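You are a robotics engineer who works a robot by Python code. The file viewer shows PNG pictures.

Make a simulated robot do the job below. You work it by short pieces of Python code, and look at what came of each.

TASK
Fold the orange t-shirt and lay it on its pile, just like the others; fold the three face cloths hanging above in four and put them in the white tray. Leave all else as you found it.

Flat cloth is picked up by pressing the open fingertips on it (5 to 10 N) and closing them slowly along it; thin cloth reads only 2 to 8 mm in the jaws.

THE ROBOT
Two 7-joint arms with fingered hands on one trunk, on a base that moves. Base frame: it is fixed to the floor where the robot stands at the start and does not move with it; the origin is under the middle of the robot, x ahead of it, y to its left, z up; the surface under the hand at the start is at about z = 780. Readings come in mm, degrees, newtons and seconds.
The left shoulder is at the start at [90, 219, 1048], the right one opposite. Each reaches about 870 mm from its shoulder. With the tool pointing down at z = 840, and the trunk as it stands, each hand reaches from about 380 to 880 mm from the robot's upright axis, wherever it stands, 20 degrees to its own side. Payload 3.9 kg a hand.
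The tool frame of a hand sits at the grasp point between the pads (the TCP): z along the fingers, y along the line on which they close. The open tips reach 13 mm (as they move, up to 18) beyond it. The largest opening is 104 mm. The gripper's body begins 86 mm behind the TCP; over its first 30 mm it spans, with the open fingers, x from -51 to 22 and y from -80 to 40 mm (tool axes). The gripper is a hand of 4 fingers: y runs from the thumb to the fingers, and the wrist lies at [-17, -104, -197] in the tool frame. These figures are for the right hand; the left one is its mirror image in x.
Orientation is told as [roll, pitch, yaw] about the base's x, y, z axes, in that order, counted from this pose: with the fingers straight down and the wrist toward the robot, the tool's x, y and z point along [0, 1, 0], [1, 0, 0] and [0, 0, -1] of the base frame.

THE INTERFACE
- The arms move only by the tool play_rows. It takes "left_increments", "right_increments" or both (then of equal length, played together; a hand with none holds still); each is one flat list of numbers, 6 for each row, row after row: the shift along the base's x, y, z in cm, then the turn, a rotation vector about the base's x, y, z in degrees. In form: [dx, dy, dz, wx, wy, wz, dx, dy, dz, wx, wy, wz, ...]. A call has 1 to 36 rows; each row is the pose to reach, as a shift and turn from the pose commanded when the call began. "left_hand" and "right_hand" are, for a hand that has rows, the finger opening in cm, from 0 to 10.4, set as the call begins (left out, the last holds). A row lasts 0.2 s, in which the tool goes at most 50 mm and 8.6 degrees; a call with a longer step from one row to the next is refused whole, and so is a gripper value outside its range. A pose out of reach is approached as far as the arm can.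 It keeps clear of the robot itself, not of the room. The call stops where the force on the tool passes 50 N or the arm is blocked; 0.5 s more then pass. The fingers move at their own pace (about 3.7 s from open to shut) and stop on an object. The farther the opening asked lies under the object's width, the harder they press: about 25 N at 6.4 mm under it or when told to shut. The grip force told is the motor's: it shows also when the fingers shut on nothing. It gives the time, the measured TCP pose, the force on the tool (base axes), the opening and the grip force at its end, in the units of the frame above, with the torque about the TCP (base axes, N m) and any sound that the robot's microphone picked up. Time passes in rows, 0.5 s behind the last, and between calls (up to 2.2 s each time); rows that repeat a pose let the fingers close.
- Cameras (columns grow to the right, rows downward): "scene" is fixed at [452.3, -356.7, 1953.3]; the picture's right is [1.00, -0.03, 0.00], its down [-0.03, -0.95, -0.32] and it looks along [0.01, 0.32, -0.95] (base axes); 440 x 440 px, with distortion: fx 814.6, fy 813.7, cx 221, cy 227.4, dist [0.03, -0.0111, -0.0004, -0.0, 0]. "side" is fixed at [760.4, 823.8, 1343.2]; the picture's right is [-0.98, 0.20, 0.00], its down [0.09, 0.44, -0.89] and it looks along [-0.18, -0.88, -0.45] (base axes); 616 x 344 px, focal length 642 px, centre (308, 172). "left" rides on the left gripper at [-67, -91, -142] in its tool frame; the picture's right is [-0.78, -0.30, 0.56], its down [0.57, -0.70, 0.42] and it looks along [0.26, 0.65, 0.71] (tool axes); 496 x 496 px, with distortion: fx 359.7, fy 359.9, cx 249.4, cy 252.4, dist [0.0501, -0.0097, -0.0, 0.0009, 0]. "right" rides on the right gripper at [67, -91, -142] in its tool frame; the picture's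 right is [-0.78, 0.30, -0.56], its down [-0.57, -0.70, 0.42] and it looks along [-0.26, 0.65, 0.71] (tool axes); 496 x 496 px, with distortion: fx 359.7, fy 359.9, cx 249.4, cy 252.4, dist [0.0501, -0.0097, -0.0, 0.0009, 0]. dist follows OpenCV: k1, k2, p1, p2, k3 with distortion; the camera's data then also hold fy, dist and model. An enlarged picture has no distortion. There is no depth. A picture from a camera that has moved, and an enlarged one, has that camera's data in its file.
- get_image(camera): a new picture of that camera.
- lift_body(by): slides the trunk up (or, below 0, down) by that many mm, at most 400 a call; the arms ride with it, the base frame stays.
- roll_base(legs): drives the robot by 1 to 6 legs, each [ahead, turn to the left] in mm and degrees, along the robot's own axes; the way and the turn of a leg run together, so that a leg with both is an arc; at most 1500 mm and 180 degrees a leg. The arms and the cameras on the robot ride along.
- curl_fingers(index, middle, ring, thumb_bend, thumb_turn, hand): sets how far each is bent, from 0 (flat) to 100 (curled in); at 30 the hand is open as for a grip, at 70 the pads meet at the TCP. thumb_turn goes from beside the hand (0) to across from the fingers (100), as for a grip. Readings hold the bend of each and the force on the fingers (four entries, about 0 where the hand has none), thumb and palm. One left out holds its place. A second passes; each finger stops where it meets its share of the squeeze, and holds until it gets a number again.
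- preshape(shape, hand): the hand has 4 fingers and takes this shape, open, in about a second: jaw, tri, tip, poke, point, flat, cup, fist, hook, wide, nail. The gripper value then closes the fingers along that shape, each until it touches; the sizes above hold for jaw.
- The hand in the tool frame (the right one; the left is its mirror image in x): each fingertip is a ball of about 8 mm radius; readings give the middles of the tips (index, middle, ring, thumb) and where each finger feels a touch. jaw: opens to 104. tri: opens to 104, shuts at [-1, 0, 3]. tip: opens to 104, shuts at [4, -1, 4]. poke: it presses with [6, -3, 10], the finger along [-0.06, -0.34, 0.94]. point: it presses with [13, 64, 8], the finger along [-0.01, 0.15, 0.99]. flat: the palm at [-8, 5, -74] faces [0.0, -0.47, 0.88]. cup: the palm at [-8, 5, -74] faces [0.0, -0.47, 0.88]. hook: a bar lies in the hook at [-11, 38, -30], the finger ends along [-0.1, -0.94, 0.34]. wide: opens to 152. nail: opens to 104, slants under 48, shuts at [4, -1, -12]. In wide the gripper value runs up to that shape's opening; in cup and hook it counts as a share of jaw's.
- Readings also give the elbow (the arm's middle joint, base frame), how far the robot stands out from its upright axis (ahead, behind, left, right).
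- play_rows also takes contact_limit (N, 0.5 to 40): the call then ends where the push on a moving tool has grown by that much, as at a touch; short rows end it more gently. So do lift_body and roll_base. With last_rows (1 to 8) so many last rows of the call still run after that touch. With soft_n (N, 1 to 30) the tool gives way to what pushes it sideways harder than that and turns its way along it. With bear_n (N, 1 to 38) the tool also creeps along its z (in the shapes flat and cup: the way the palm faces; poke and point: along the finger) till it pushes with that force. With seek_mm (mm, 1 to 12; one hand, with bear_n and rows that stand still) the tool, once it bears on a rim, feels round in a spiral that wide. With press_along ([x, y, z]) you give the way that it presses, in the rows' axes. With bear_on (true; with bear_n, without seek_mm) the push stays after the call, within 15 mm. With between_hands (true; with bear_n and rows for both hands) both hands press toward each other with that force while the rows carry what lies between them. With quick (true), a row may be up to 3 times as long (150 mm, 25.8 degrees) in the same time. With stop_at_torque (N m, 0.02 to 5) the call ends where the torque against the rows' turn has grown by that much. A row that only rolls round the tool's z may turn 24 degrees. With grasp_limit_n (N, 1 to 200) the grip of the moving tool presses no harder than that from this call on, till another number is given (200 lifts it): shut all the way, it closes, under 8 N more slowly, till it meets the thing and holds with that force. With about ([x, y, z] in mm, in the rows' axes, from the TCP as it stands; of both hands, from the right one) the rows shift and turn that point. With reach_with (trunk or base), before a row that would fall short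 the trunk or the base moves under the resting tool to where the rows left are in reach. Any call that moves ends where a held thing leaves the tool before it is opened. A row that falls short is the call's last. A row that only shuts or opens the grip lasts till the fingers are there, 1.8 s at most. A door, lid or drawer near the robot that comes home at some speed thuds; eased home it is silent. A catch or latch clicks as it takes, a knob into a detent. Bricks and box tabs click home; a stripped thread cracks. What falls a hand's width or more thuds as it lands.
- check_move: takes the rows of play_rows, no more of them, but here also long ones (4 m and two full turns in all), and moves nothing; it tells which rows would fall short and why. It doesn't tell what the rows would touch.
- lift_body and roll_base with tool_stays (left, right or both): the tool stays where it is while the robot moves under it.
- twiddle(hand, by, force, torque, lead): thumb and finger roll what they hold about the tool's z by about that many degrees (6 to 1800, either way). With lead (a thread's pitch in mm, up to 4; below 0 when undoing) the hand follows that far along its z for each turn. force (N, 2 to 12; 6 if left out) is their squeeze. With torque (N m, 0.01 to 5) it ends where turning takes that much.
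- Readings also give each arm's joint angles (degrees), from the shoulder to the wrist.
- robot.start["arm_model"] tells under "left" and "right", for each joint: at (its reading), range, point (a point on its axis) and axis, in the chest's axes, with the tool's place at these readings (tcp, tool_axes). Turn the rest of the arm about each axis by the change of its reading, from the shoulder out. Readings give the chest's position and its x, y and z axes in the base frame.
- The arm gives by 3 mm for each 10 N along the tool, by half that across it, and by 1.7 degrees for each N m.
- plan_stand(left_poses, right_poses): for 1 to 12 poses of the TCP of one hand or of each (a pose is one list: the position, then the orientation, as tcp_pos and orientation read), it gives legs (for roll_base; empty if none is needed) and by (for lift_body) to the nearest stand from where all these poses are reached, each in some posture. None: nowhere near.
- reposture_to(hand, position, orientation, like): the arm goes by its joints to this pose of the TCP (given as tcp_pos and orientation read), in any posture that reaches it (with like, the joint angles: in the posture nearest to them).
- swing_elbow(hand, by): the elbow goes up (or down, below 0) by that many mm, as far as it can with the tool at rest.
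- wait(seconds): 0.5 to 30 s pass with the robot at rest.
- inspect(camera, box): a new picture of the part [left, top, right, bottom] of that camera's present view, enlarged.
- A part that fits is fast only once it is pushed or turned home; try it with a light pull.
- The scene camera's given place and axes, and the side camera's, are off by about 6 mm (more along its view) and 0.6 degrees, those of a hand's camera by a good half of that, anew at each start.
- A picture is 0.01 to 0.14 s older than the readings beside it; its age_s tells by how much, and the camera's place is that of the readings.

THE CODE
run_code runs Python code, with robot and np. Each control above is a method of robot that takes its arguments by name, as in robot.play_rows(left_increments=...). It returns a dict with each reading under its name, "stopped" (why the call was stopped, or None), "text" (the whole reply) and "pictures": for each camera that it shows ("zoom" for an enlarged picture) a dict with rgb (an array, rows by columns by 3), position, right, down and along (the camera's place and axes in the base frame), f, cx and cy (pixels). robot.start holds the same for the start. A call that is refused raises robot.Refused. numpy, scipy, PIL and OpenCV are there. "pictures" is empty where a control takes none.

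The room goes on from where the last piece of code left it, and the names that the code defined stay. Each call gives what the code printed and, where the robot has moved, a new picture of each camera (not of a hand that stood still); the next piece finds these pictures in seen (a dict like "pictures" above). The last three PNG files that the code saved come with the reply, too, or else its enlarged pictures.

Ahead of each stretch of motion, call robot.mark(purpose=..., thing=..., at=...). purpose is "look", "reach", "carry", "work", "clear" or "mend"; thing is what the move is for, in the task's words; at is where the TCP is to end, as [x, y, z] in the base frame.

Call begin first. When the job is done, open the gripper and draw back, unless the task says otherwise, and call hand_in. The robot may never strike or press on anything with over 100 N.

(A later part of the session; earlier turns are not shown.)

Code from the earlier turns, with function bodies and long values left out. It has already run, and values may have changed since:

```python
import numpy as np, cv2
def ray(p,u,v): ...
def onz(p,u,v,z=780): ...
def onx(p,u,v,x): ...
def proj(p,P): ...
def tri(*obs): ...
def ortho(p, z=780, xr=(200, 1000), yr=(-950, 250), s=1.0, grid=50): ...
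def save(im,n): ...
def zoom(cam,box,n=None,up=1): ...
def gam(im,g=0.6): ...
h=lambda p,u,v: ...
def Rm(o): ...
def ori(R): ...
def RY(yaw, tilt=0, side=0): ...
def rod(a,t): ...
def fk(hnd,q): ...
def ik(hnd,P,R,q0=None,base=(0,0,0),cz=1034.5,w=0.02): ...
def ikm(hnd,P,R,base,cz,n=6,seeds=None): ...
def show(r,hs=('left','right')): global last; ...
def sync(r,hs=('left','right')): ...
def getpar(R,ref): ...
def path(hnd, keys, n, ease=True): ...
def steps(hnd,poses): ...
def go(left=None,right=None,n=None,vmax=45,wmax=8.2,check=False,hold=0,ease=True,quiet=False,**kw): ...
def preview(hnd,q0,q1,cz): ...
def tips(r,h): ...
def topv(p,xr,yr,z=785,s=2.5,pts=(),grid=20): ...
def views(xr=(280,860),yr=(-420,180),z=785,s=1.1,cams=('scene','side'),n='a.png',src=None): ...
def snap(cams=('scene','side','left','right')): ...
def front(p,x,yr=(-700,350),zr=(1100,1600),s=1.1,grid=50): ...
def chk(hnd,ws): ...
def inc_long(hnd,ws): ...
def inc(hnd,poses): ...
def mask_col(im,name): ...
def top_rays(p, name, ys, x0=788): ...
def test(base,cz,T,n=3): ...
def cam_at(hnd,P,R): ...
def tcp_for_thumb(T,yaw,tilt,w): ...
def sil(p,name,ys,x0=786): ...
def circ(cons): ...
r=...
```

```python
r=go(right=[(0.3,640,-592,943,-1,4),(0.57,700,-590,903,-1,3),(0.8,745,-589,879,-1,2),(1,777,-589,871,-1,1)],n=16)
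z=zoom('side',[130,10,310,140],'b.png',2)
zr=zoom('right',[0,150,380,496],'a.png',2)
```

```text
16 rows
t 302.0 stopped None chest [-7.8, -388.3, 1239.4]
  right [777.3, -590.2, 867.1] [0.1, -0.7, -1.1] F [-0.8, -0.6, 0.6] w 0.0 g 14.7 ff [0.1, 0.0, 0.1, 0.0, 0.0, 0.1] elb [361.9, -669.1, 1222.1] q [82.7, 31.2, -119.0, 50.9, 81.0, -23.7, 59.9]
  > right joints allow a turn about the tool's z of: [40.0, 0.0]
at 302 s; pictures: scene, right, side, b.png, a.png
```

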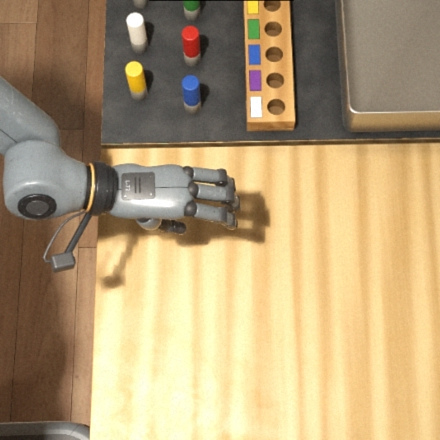

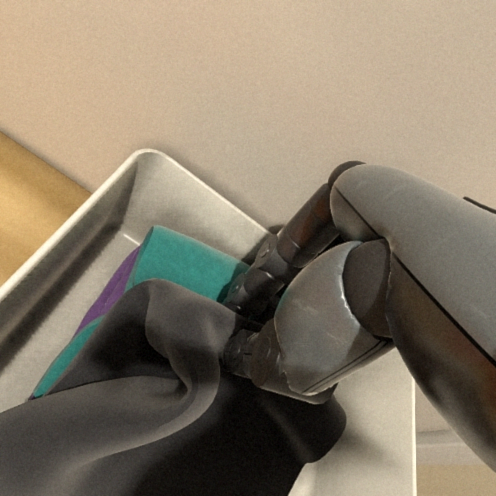

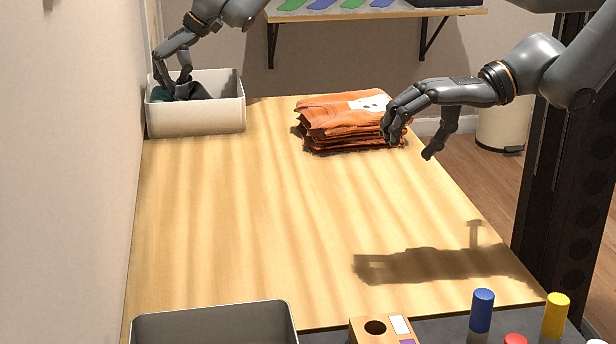

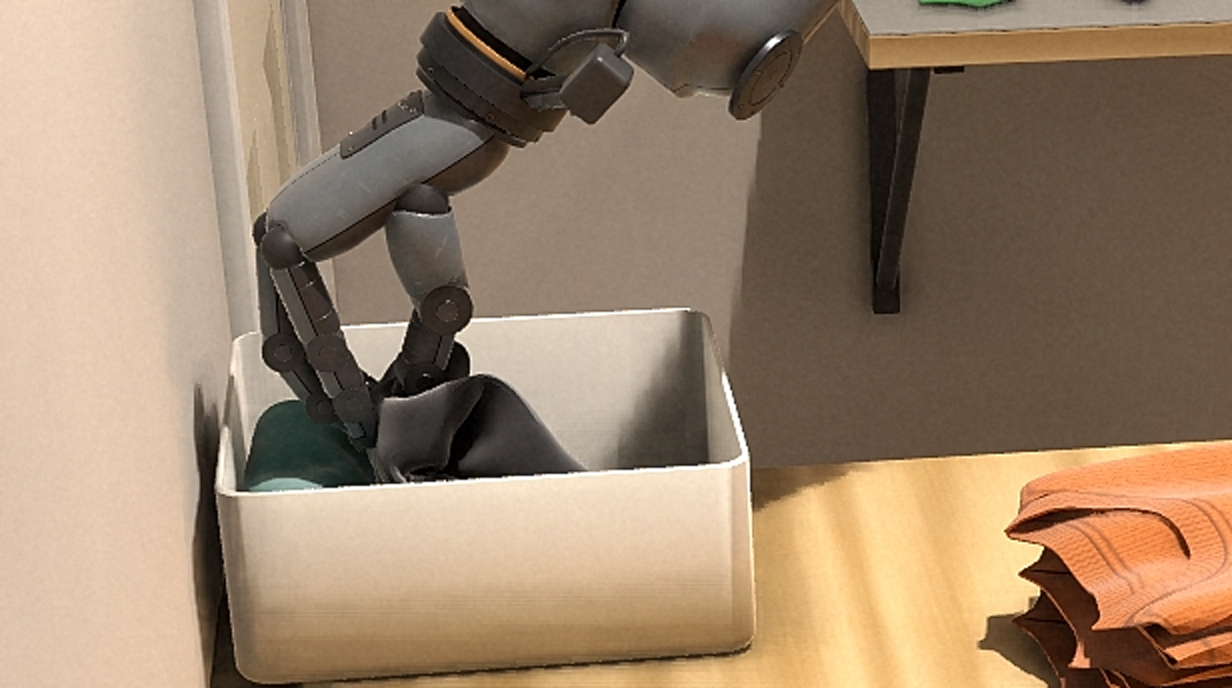

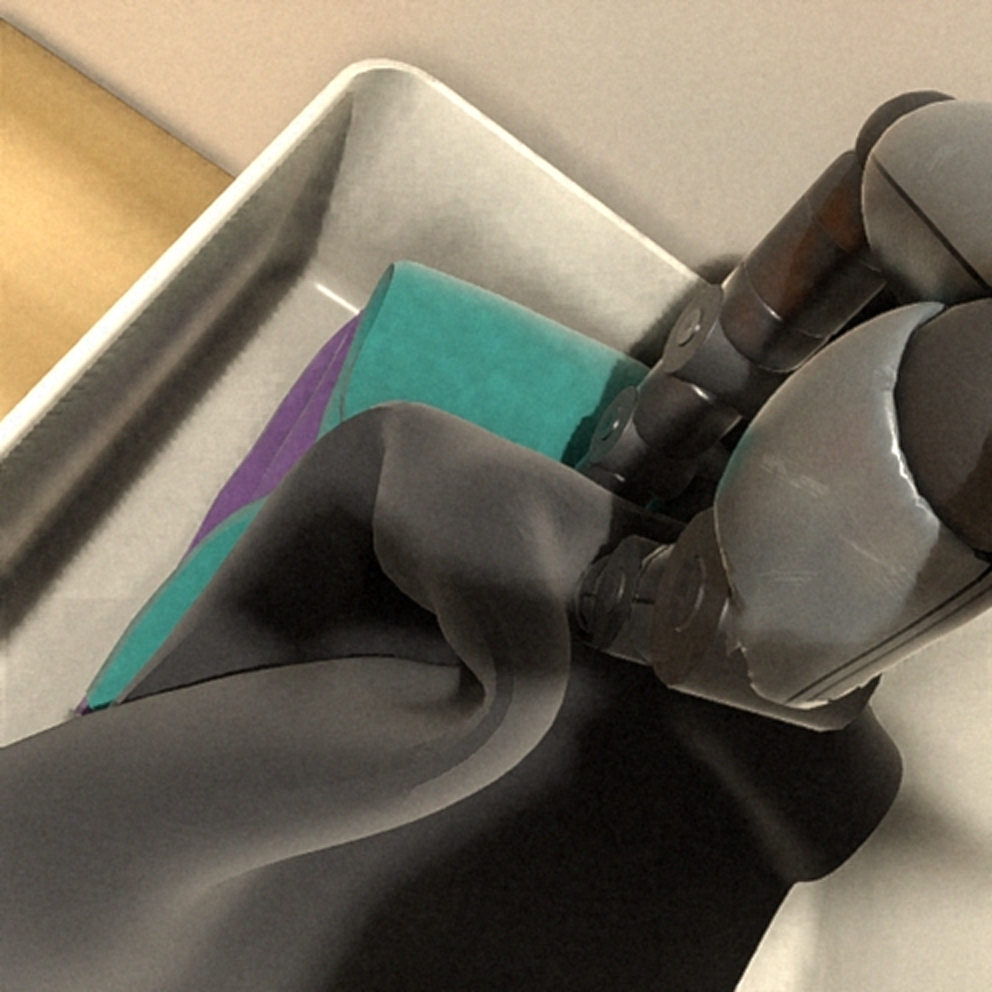

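```python
A_=ortho(zr,850,(620,860),(-720,-480),3,20)
robot.mark(purpose='clear',thing='grey face cloth',at=[712,-566,960])
r=go(right=[(1,772,-589,878,-1,1)],n=6,right_hand=4.6)
z=zoom('side',[130,10,310,140],'b.png',2)
zr=zoom('right',[0,150,380,496],'a.png',2)
save(gam(np.hstack([A_,ortho(zr,850,(620,860),(-720,-480),3,20)]),0.75),'c.png')
```

```text
6 rows
t 303.7 stopped None chest [-7.8, -388.4, 1239.4]
  right [772.8, -590.0, 873.8] [0.0, -0.9, -1.1] F [0.5, -0.6, 0.4] w 45.6 g 0.0 ff [0.1, 0.0, 0.0, 0.0, 0.1, 0.0] elb [361.0, -677.0, 1231.8] q [84.2, 33.4, -119.9, 55.1, 77.5, -23.6, 64.1]
  > right joints allow a turn about the tool's z of: [40.0, 0.0]
at 304 s; pictures: scene, right, side, b.png, a.png, c.png
```

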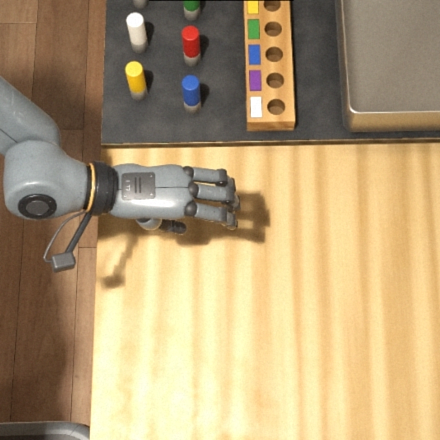

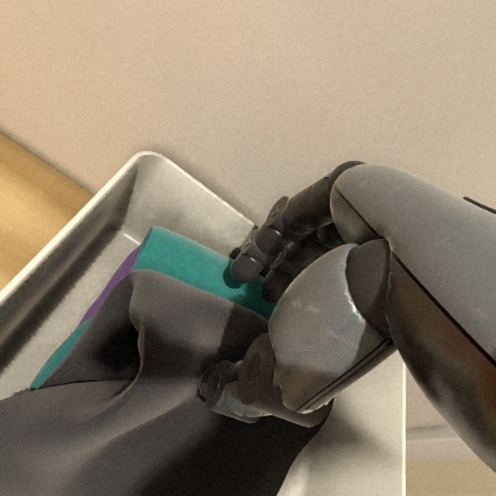

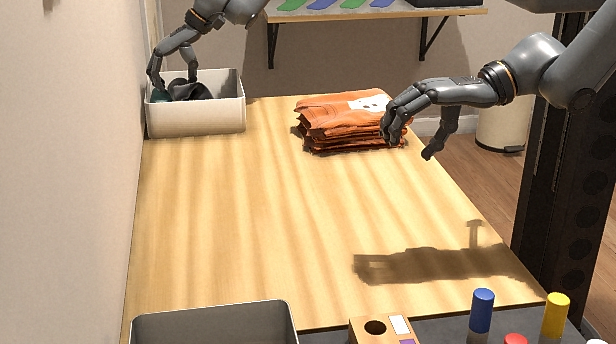

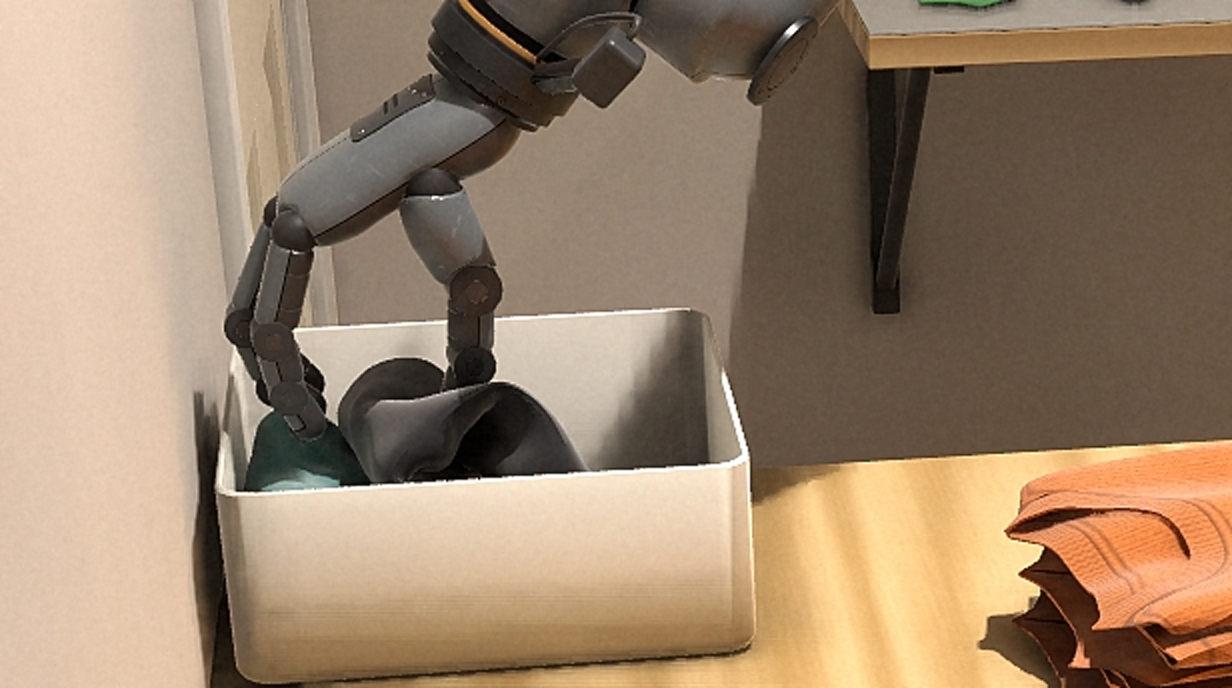

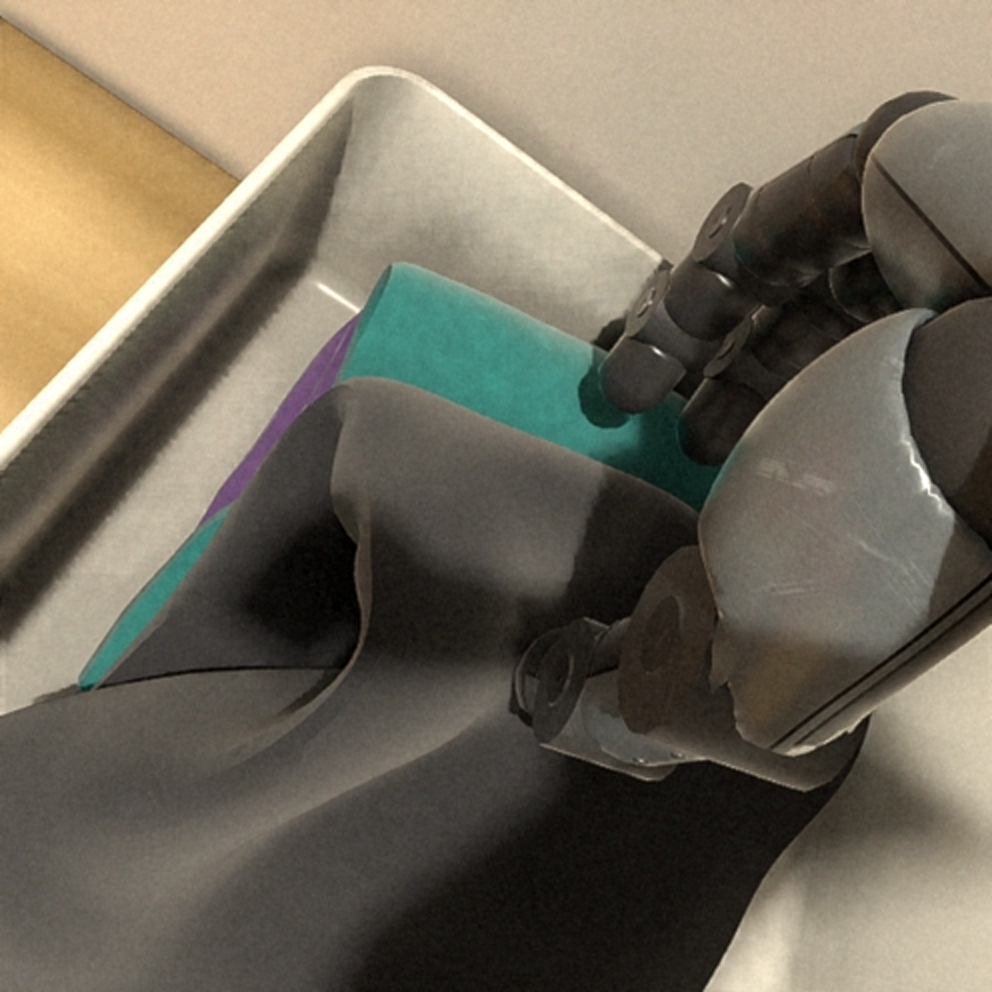

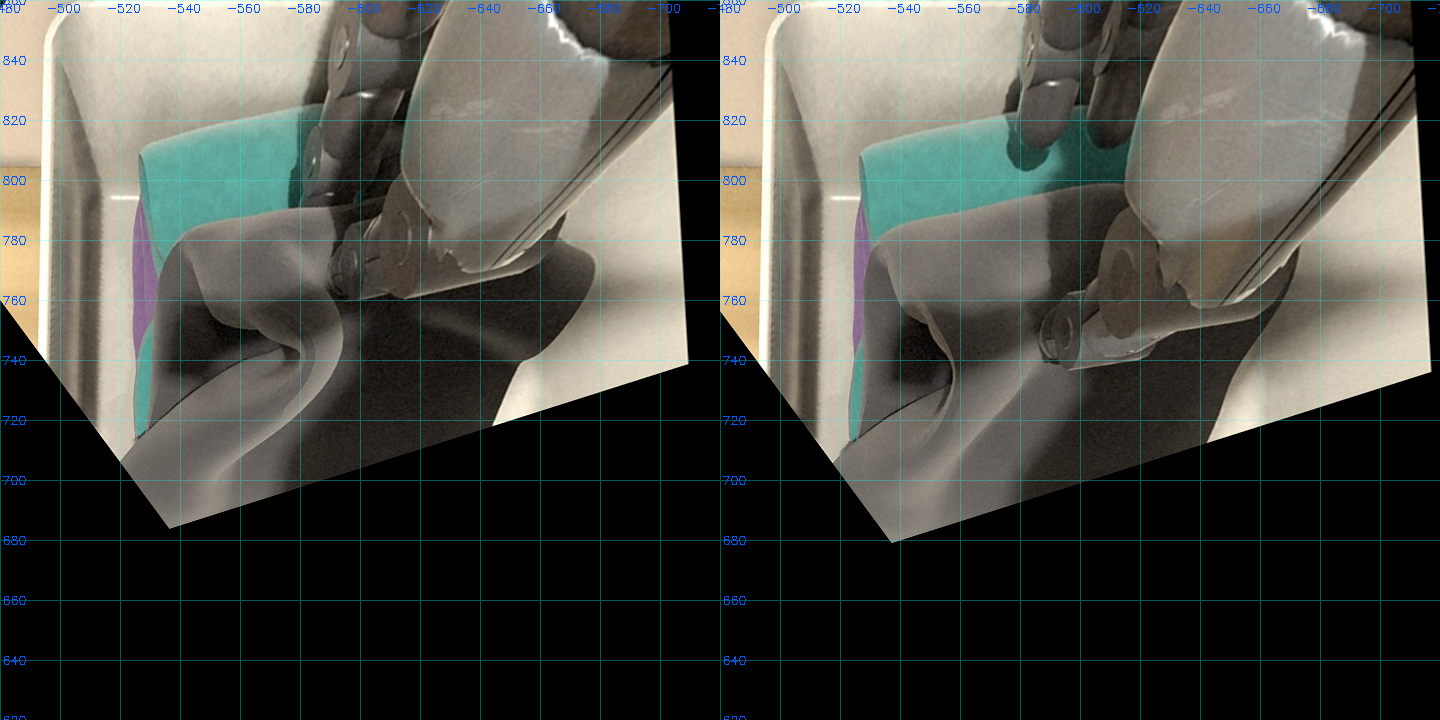

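```python
r=go(right=[(0.35,769,-588,910,-1,1),(0.6,755,-582,935,1,0),(1,705,-566,968,6,-2)],n=9)
z=zoom('side',[130,10,310,140],'b.png',2)
zr=zoom('right',[0,130,366,496]); save(gam(cv2.resize(zr['rgb'],None,fx=2,fy=2,interpolation=cv2.INTER_CUBIC),0.75),'a.png')
save(gam(np.hstack([ortho(zr,850,(610,860),(-720,-480),3,20),ortho(zr,815,(610,860),(-720,-480),3,20)]),0.75),'c.png')
```

```text
9 rows
t 306.0 stopped None chest [-8.0, -388.2, 1239.4]
  right [705.3, -567.3, 964.4] [0.0, 2.1, 6.2] F [0.2, -0.6, 0.2] w 45.6 g 0.1 ff [0.1, 0.1, 0.1, 0.0, 0.0, 0.0] elb [331.8, -732.1, 1331.2] q [100.1, 50.7, -122.2, 86.6, 73.9, -28.4, 66.5]
  > right joints allow a turn about the tool's z of: [90.0, -10.0]
at 306 s; pictures: scene, right, side, b.png, a.png, c.png
```

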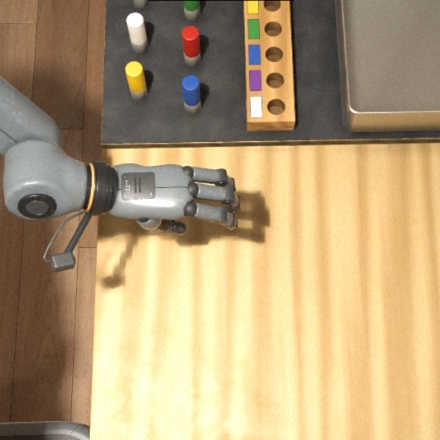

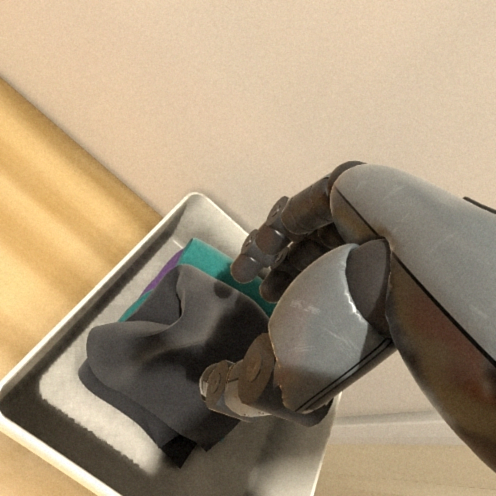

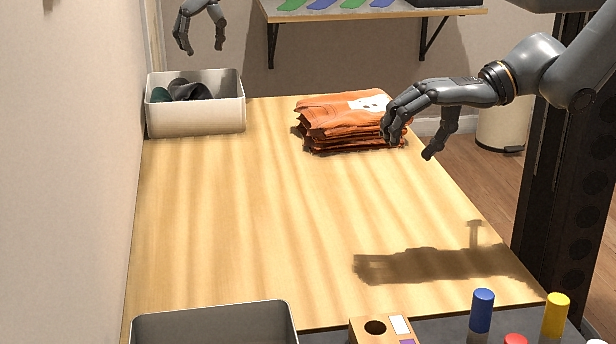

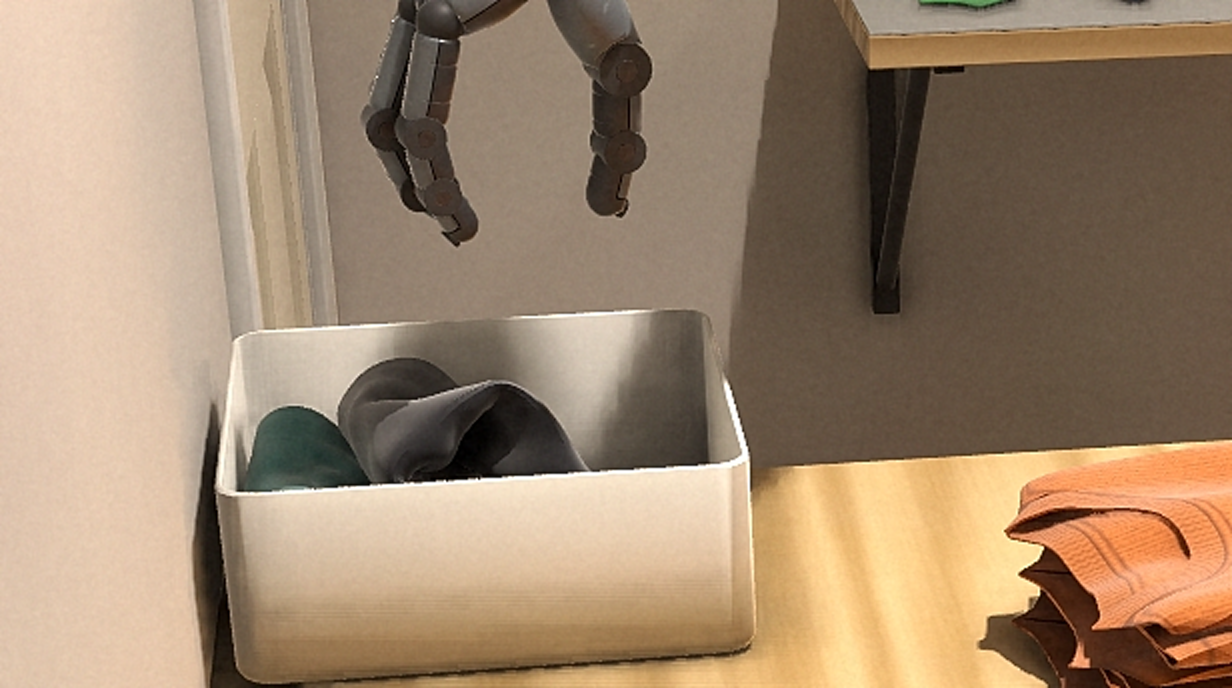

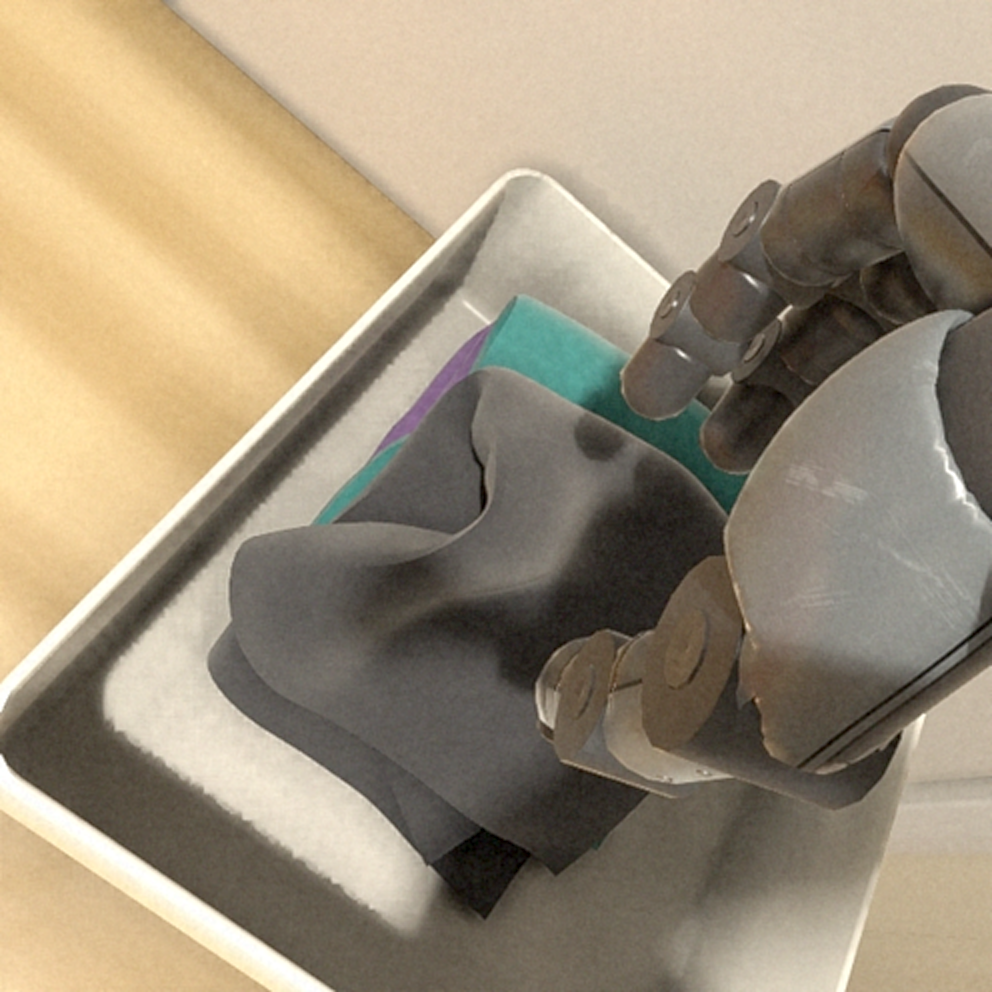

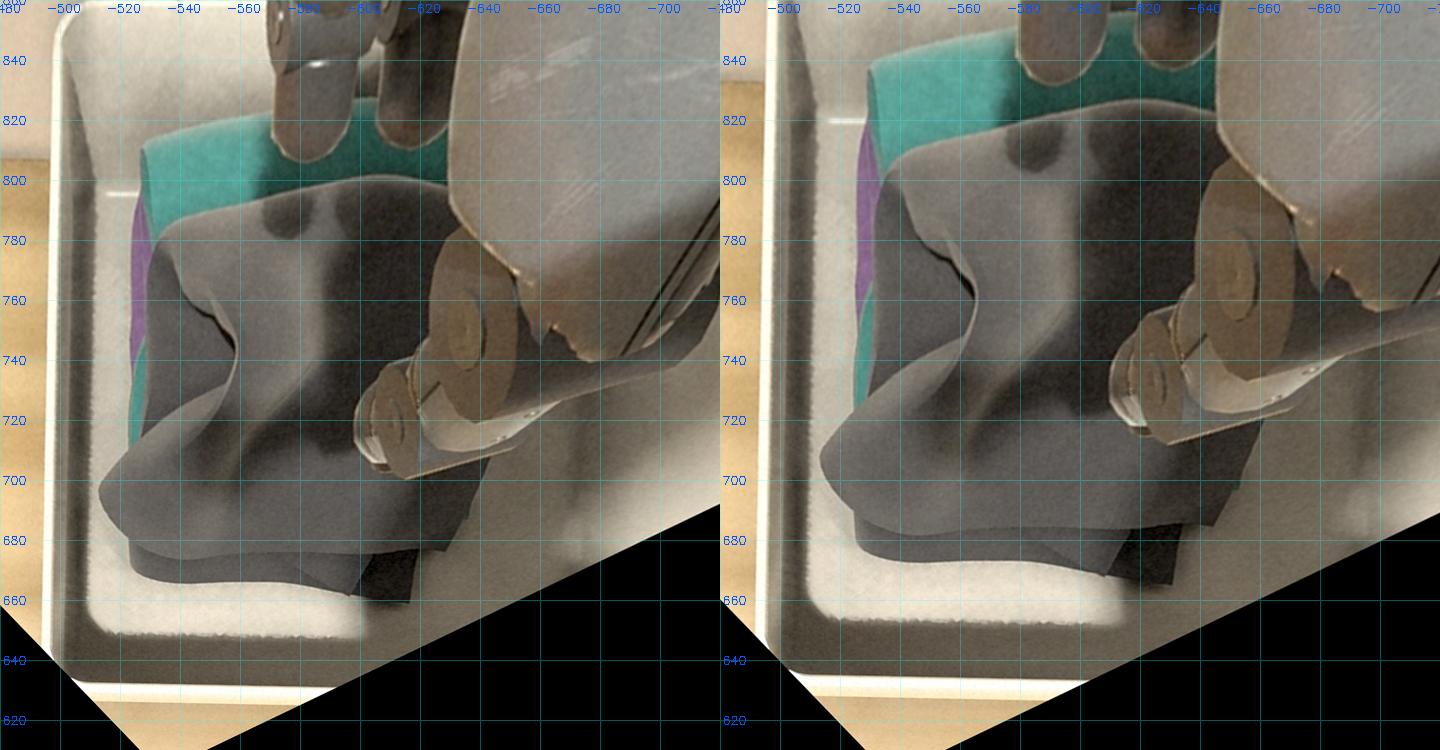

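```python
def tiles(boxes): return [zoom('right',b) for b in boxes]
def cover(p0,xr,yr,z,size=170):
    pts=np.array([[x,y,z] for x in xr for y in yr],float); uv=proj(p0,pts); return uv
P0=snap(('right',))['right']
print(cover(P0,(655,835),(-505,-670),840))
BX=[[60,225,230,395],[180,225,350,395],[60,326,230,496],[180,326,350,496]]
TA=tiles(BX); ZA=zoom('right',[50,196,350,496]); PA=P0
print(TA[0]['rgb'].shape)
robot.mark(purpose='look',thing='grey face cloth',at=[690,-632,975])
r=go(right=[(1,690,-632,975,6,-2)],n=5,hold=1)
PB=snap(('right',))['right']
print(cover(PB,(655,835),(-505,-670),840))
zr=zoom('right',[0,130,366,496]); save(gam(cv2.resize(zr['rgb'],None,fx=2,fy=2,interpolation=cv2.INTER_CUBIC),0.7),'a.png')
```

```text
[[ 29.8 378.5]
 [229.9 515.1]
 [182.6 210.9]
 [305.2 317.3]]
(496, 496, 3)
5 rows
t 307.7 stopped None chest [-7.8, -388.4, 1239.9]
  right [690.6, -633.2, 971.3] [0.1, 2.2, 6.2] F [0.6, -0.3, 0.4] w 45.6 g 0.0 ff [0.1, 0.0, 0.1, 0.1, 0.0, 0.1] elb [305.9, -770.1, 1341.1] q [100.7, 59.7, -124.2, 90.8, 75.5, -25.8, 59.7]
  > right joints allow a turn about the tool's z of: [110.0, -10.0]
[[-44.6 297.8]
 [165.3 441.6]
 [134.2 158.5]
 [260.8 269.4]]
at 308 s; pictures: scene, right, side, a.png
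```

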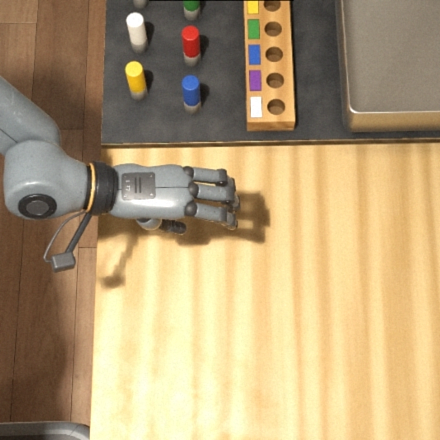

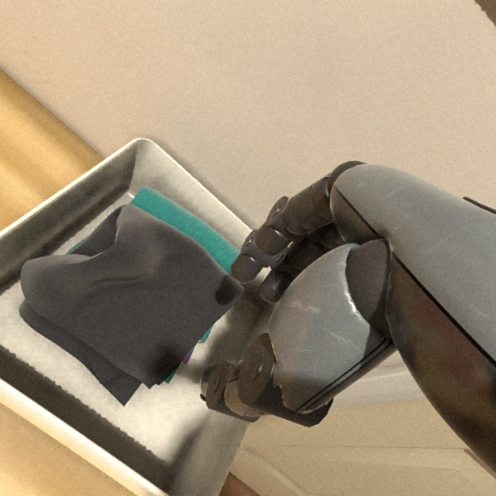

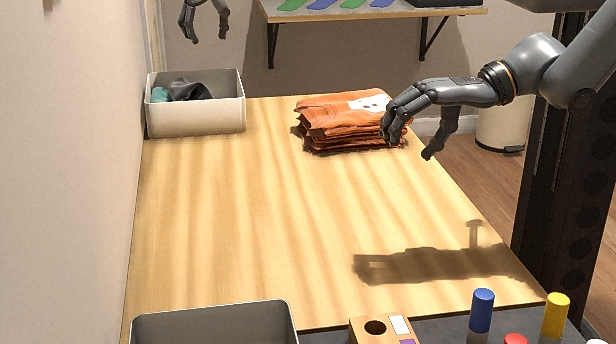

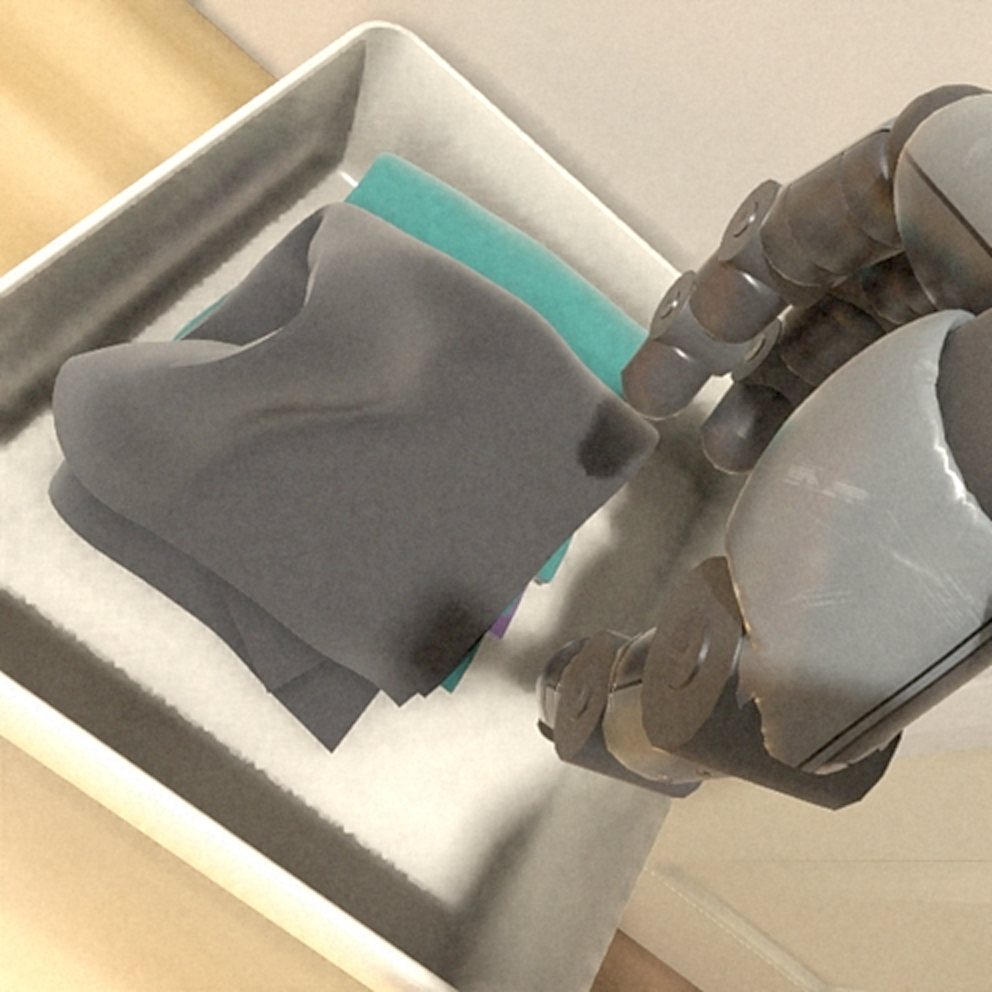

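```python
from scipy import ndimage as ndi
def avgzoom(box,n=4):
    ps=[zoom('right',box) for _ in range(n)]; p=dict(ps[0]); p['rgb']=np.mean([q['rgb'].astype(np.float32) for q in ps],0); return p
BB=[[0,170,170,340],[100,170,270,340],[0,260,170,430],[100,260,270,430]]
TB=[avgzoom(b,3) for b in BB]
def mos(Ts,z,xr,yr,s):
    H=int((xr[1]-xr[0])*s); W=int((yr[1]-yr[0])*s)
    xs=xr[1]-(np.arange(H)+.5)/s; ys=yr[1]-(np.arange(W)+.5)/s
    X,Y=np.meshgrid(xs,ys,indexing='ij'); P=np.stack([X.ravel(),Y.ravel(),np.broadcast_to(z,X.shape).ravel()],1)
    acc=np.zeros((H,W),np.float32); wt=np.zeros((H,W),np.float32)
    for p in Ts:
        if 'hp' not in p:
            g=np.log(np.asarray(p['rgb'],np.float32).mean(2)+5)
            hp=cv2.GaussianBlur(g,(0,0),1.6)-cv2.GaussianBlur(g,(0,0),7); p['hp']=np.clip(hp,-0.03,0.03)
        uv=proj(p,P).reshape(H,W,2).astype(np.float32)
        m=((uv>2).all(2)&(uv<493).all(2)).astype(np.float32)
        acc+=m*cv2.remap(p['hp'],uv[...,0],uv[...,1],cv2.INTER_LINEAR); wt+=m
    return acc/np.maximum(wt,1),wt>0
XR=(650,840);YR=(-680,-500);sc=2.5
zs=np.arange(780,905,1.5); C=[]
for zz in zs:
    a,ma=mos(TA,zz,XR,YR,sc); b,mb=mos(TB,zz,XR,YR,sc)
    G=lambda v:cv2.GaussianBlur(v,(0,0),9)
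    C.append(G(a*b)/np.sqrt(G(a*a)*G(b*b)+1e-12)*(ma&mb))
C=np.array(C); Z=zs[C.argmax(0)]; Q=C.max(0)
col=cv2.applyColorMap(np.clip((Z-780)/120*255,0,255).astype(np.uint8),cv2.COLORMAP_JET)[...,::-1].copy(); col[Q<0.3]=0
a,_=mos(TA,850,XR,YR,sc); b,_=mos(TB,850,XR,YR,sc)
g3=lambda v:np.repeat(np.clip(128+v*4000,0,255).astype(np.uint8)[...,None],3,2)
save(np.hstack([col,g3(a),g3(b)]),'a.png')
print('      ',np.arange(-510,-670,-12))
for x in range(830,655,-10):
    i=int((XR[1]-x)*sc); print(x,' '.join(('%4d'%Z[i,int((YR[1]-y)*sc)] if Q[i,int((YR[1]-y)*sc)]>0.3 else '   .') for y in range(-510,-670,-12)))
```

```text
[-510 -522 -534 -546 -558 -570 -582 -594 -606 -618 -630 -642 -654 -666]
830  786    .  829  829  834  834    .  780  841  798  795  837  789  862
820  786  781  786  871  871  787  798  802  903  814  807  838  873  868
810  786  813    .  844  882    .  813    .  826  826  823  834  877  792
800  784  820    .  843  891    .  829  868  843  840  838  888  810  799
790  784  823    .  849  852  859  844  861  856  853  847  813  820  823
780  784  823  801  856  862  865  876  870  870  865  856  828  831  829
770  784  877  859  865    .  874  847  880  885  873  870  846  837  841
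760  784  814  846  871  784  783  859  895  894    .    .  855    .  840
750  784  819  846  877  795  877  858  904    .  795  871    .  855  808
740  784  876  841  885  801  892  859  850    .  795  900  865    .  853
730  849  793  840  888  780  864    .    .    .  874  829  819    .  859
720  849  795  846    .  783  876    .    .    .    .  781  867    .    .
710  850  780  849  871  871  840    .  832    .    .  793  822  826  801
700  847  874  880  876  837  832  831  831  832  780  780    .  807  798
690  784  792  849  805    .  826    .  822  801  802  805  814  810  789
680  883  793  798  780  781  780  780  780  780  780  802  796  789  783
670    .  876  813  786  780  783  784  789  789  780  795  793  789  877
660    .    .  781  780  780  780  780  780  780  780  810    .  799    .
at 308 s; pictures: a.png
```

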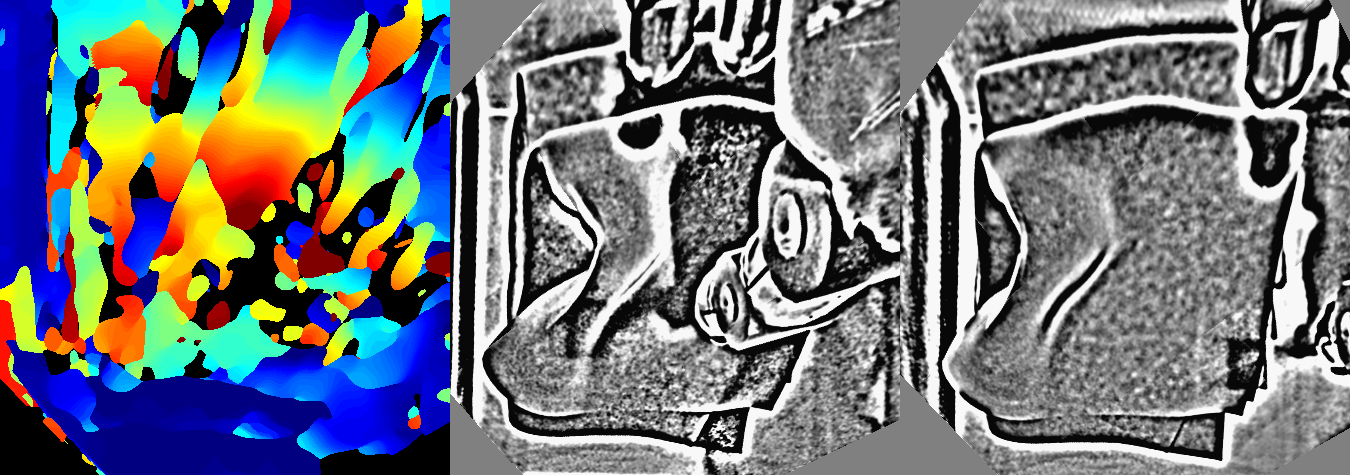

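```python
def axes(p): return np.array([p['right'],p['down'],p['along']])
zA=dict(zr); zA['position']=PA['position']; M=axes(zr)@axes(PB).T@axes(PA); zA['right'],zA['down'],zA['along']=M
for nme,a,b in (('2nd corner',(485,918),(332,752)),('3rd corner',(430,863),(270,692)),('top corner',(557,875),(400,707)),('1st corner',(597,848),(425,695)),
                ('bottom left',(208,665),(49,492)),('lobe',(243,540),(66,360)),('apex',(483,370),(327,205)),('teal apex',(517,296),(382,153)),('knee',(485,495),(303,305))):
    print(nme,tri(h(zA,*a),h(zr,*b)))
q=avgzoom([110,290,250,430],4); save(gam(cv2.resize(q['rgb'].astype(np.uint8),None,fx=2,fy=2,interpolation=cv2.INTER_CUBIC),0.65),'a.png')
save(gam(np.hstack([ortho(zr,850,(610,860),(-720,-480),3,20),ortho(zr,805,(610,860),(-720,-480),3,20)]),0.75),'c.png')
```

```text
2nd corner (array([ 669.1, -640.2,  791.2]), [0.3, 0.3])
3rd corner (array([ 670.8, -613.2,  800.9]), [0.5, 0.5])
top corner (array([ 684.7, -645.2,  813.7]), [0.4, 0.4])
1st corner (array([ 691.2, -647.4,  824.9]), [3.3, 3.3])
bottom left (array([ 681.9, -528.7,  791.8]), [0.3, 0.3])
lobe (array([ 701.8, -512.6,  831.4]), [1.2, 1.2])
apex (array([ 773.4, -532.7,  860.1]), [0.4, 0.4])
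teal apex (array([ 819.2, -528.4,  837.8]), [0.4, 0.4])
knee (array([ 730.9, -550.7,  881.5]), [0.7, 0.7])
at 308 s; pictures: a.png, c.png
```

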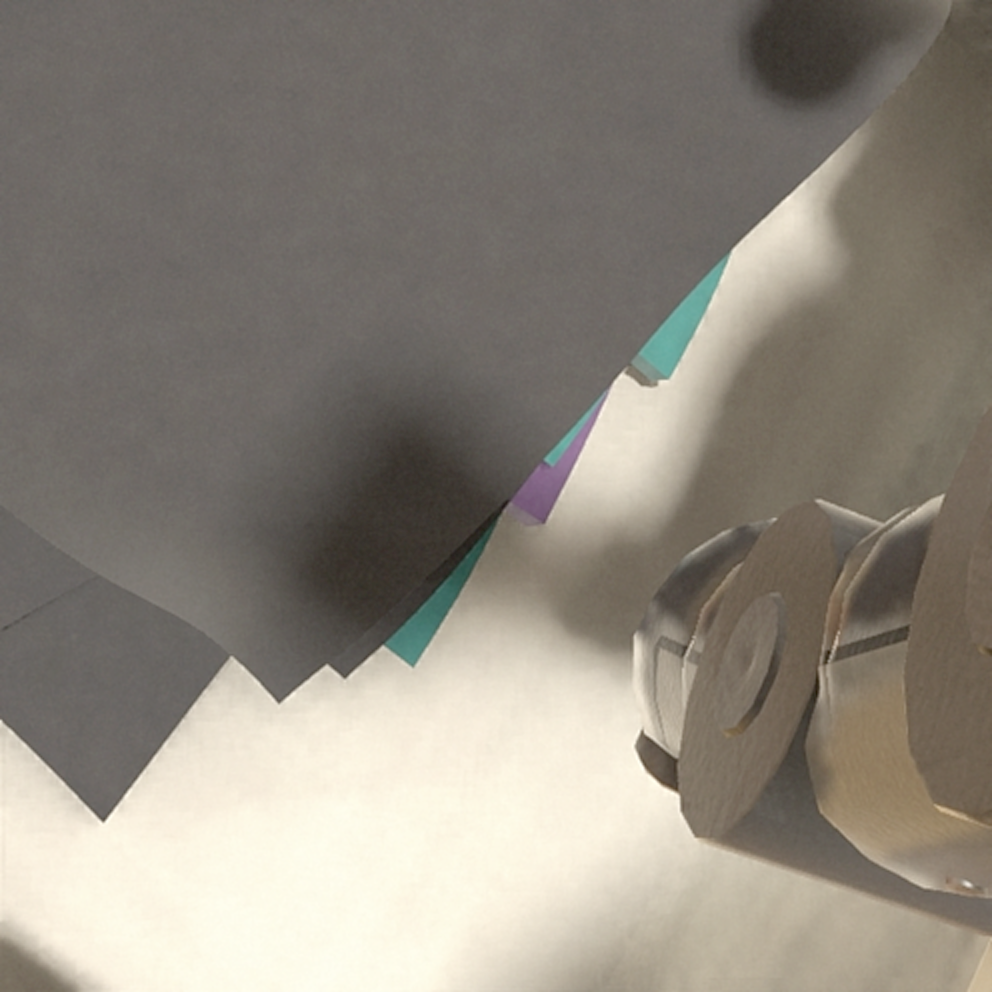

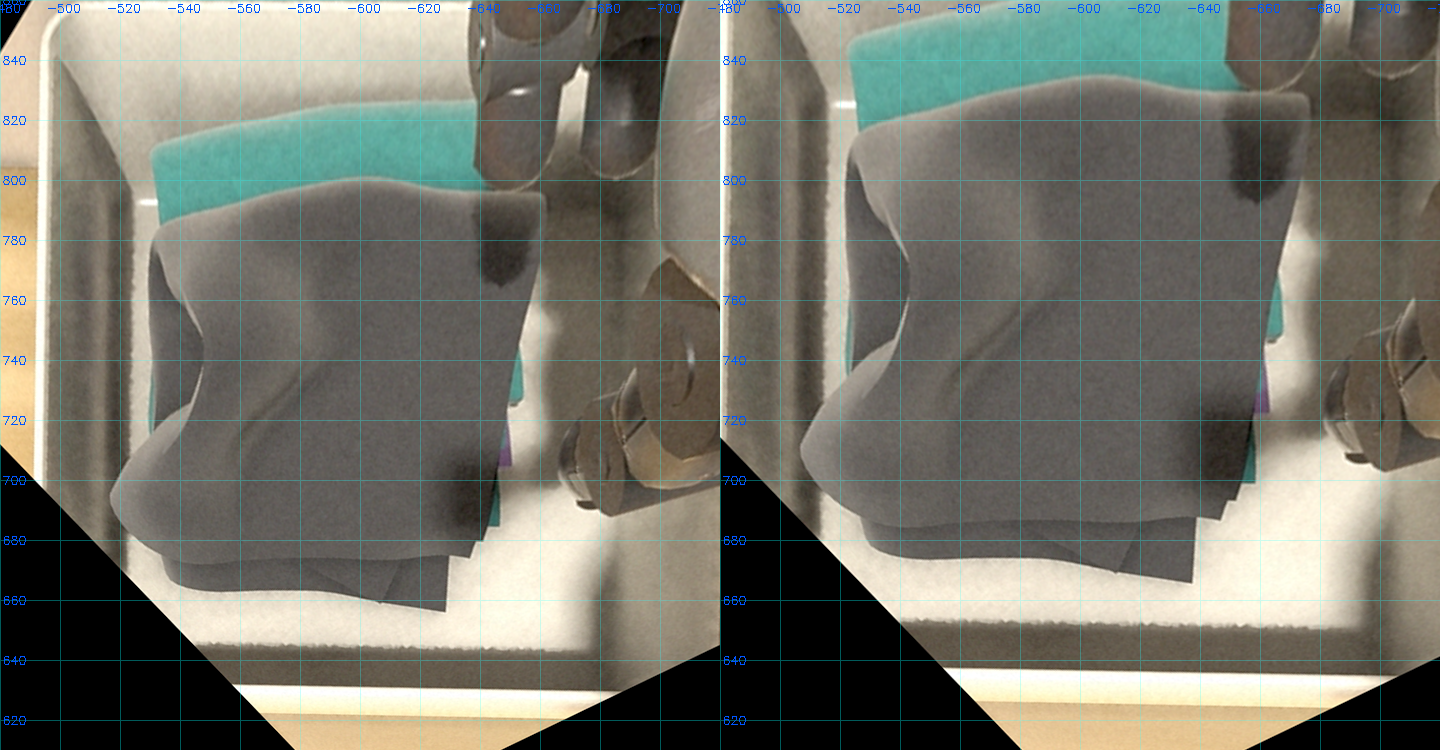

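```python
robot.mark(purpose='mend',thing='grey face cloth',at=[780,-589,852])
r=go(right=[(0.65,770,-594,915,0,1),(1,781,-589,880,-1,1)],n=8,right_hand=3.4)
z=zoom('side',[130,10,310,140],'b.png',2)
zr=zoom('right',[0,150,380,496]); save(gam(cv2.resize(zr['rgb'],None,fx=2,fy=2,interpolation=cv2.INTER_CUBIC),0.7),'a.png')
print(tips(r,'right'))
```

```text
8 rows
t 309.7 stopped None chest [-7.7, -388.6, 1239.3]
  right [780.8, -590.5, 876.4] [0.0, -0.7, -0.8] F [0.9, -0.6, 0.6] w 34.8 g 0.0 ff [0.1, 0.1, 0.0, 0.0, 0.0, 0.0] elb [362.1, -668.0, 1225.0] q [83.4, 31.3, -118.1, 50.4, 83.2, -24.7, 56.9]
  > right joints allow a turn about the tool's z of: [40.0, 0.0]
[[ 804.4 -582.   872.2]
 [ 804.9 -601.4  873. ]
 [ 805.5 -621.9  875.6]
 [ 754.5 -590.7  873.8]]
at 310 s; pictures: scene, right, side, b.png, a.png
```

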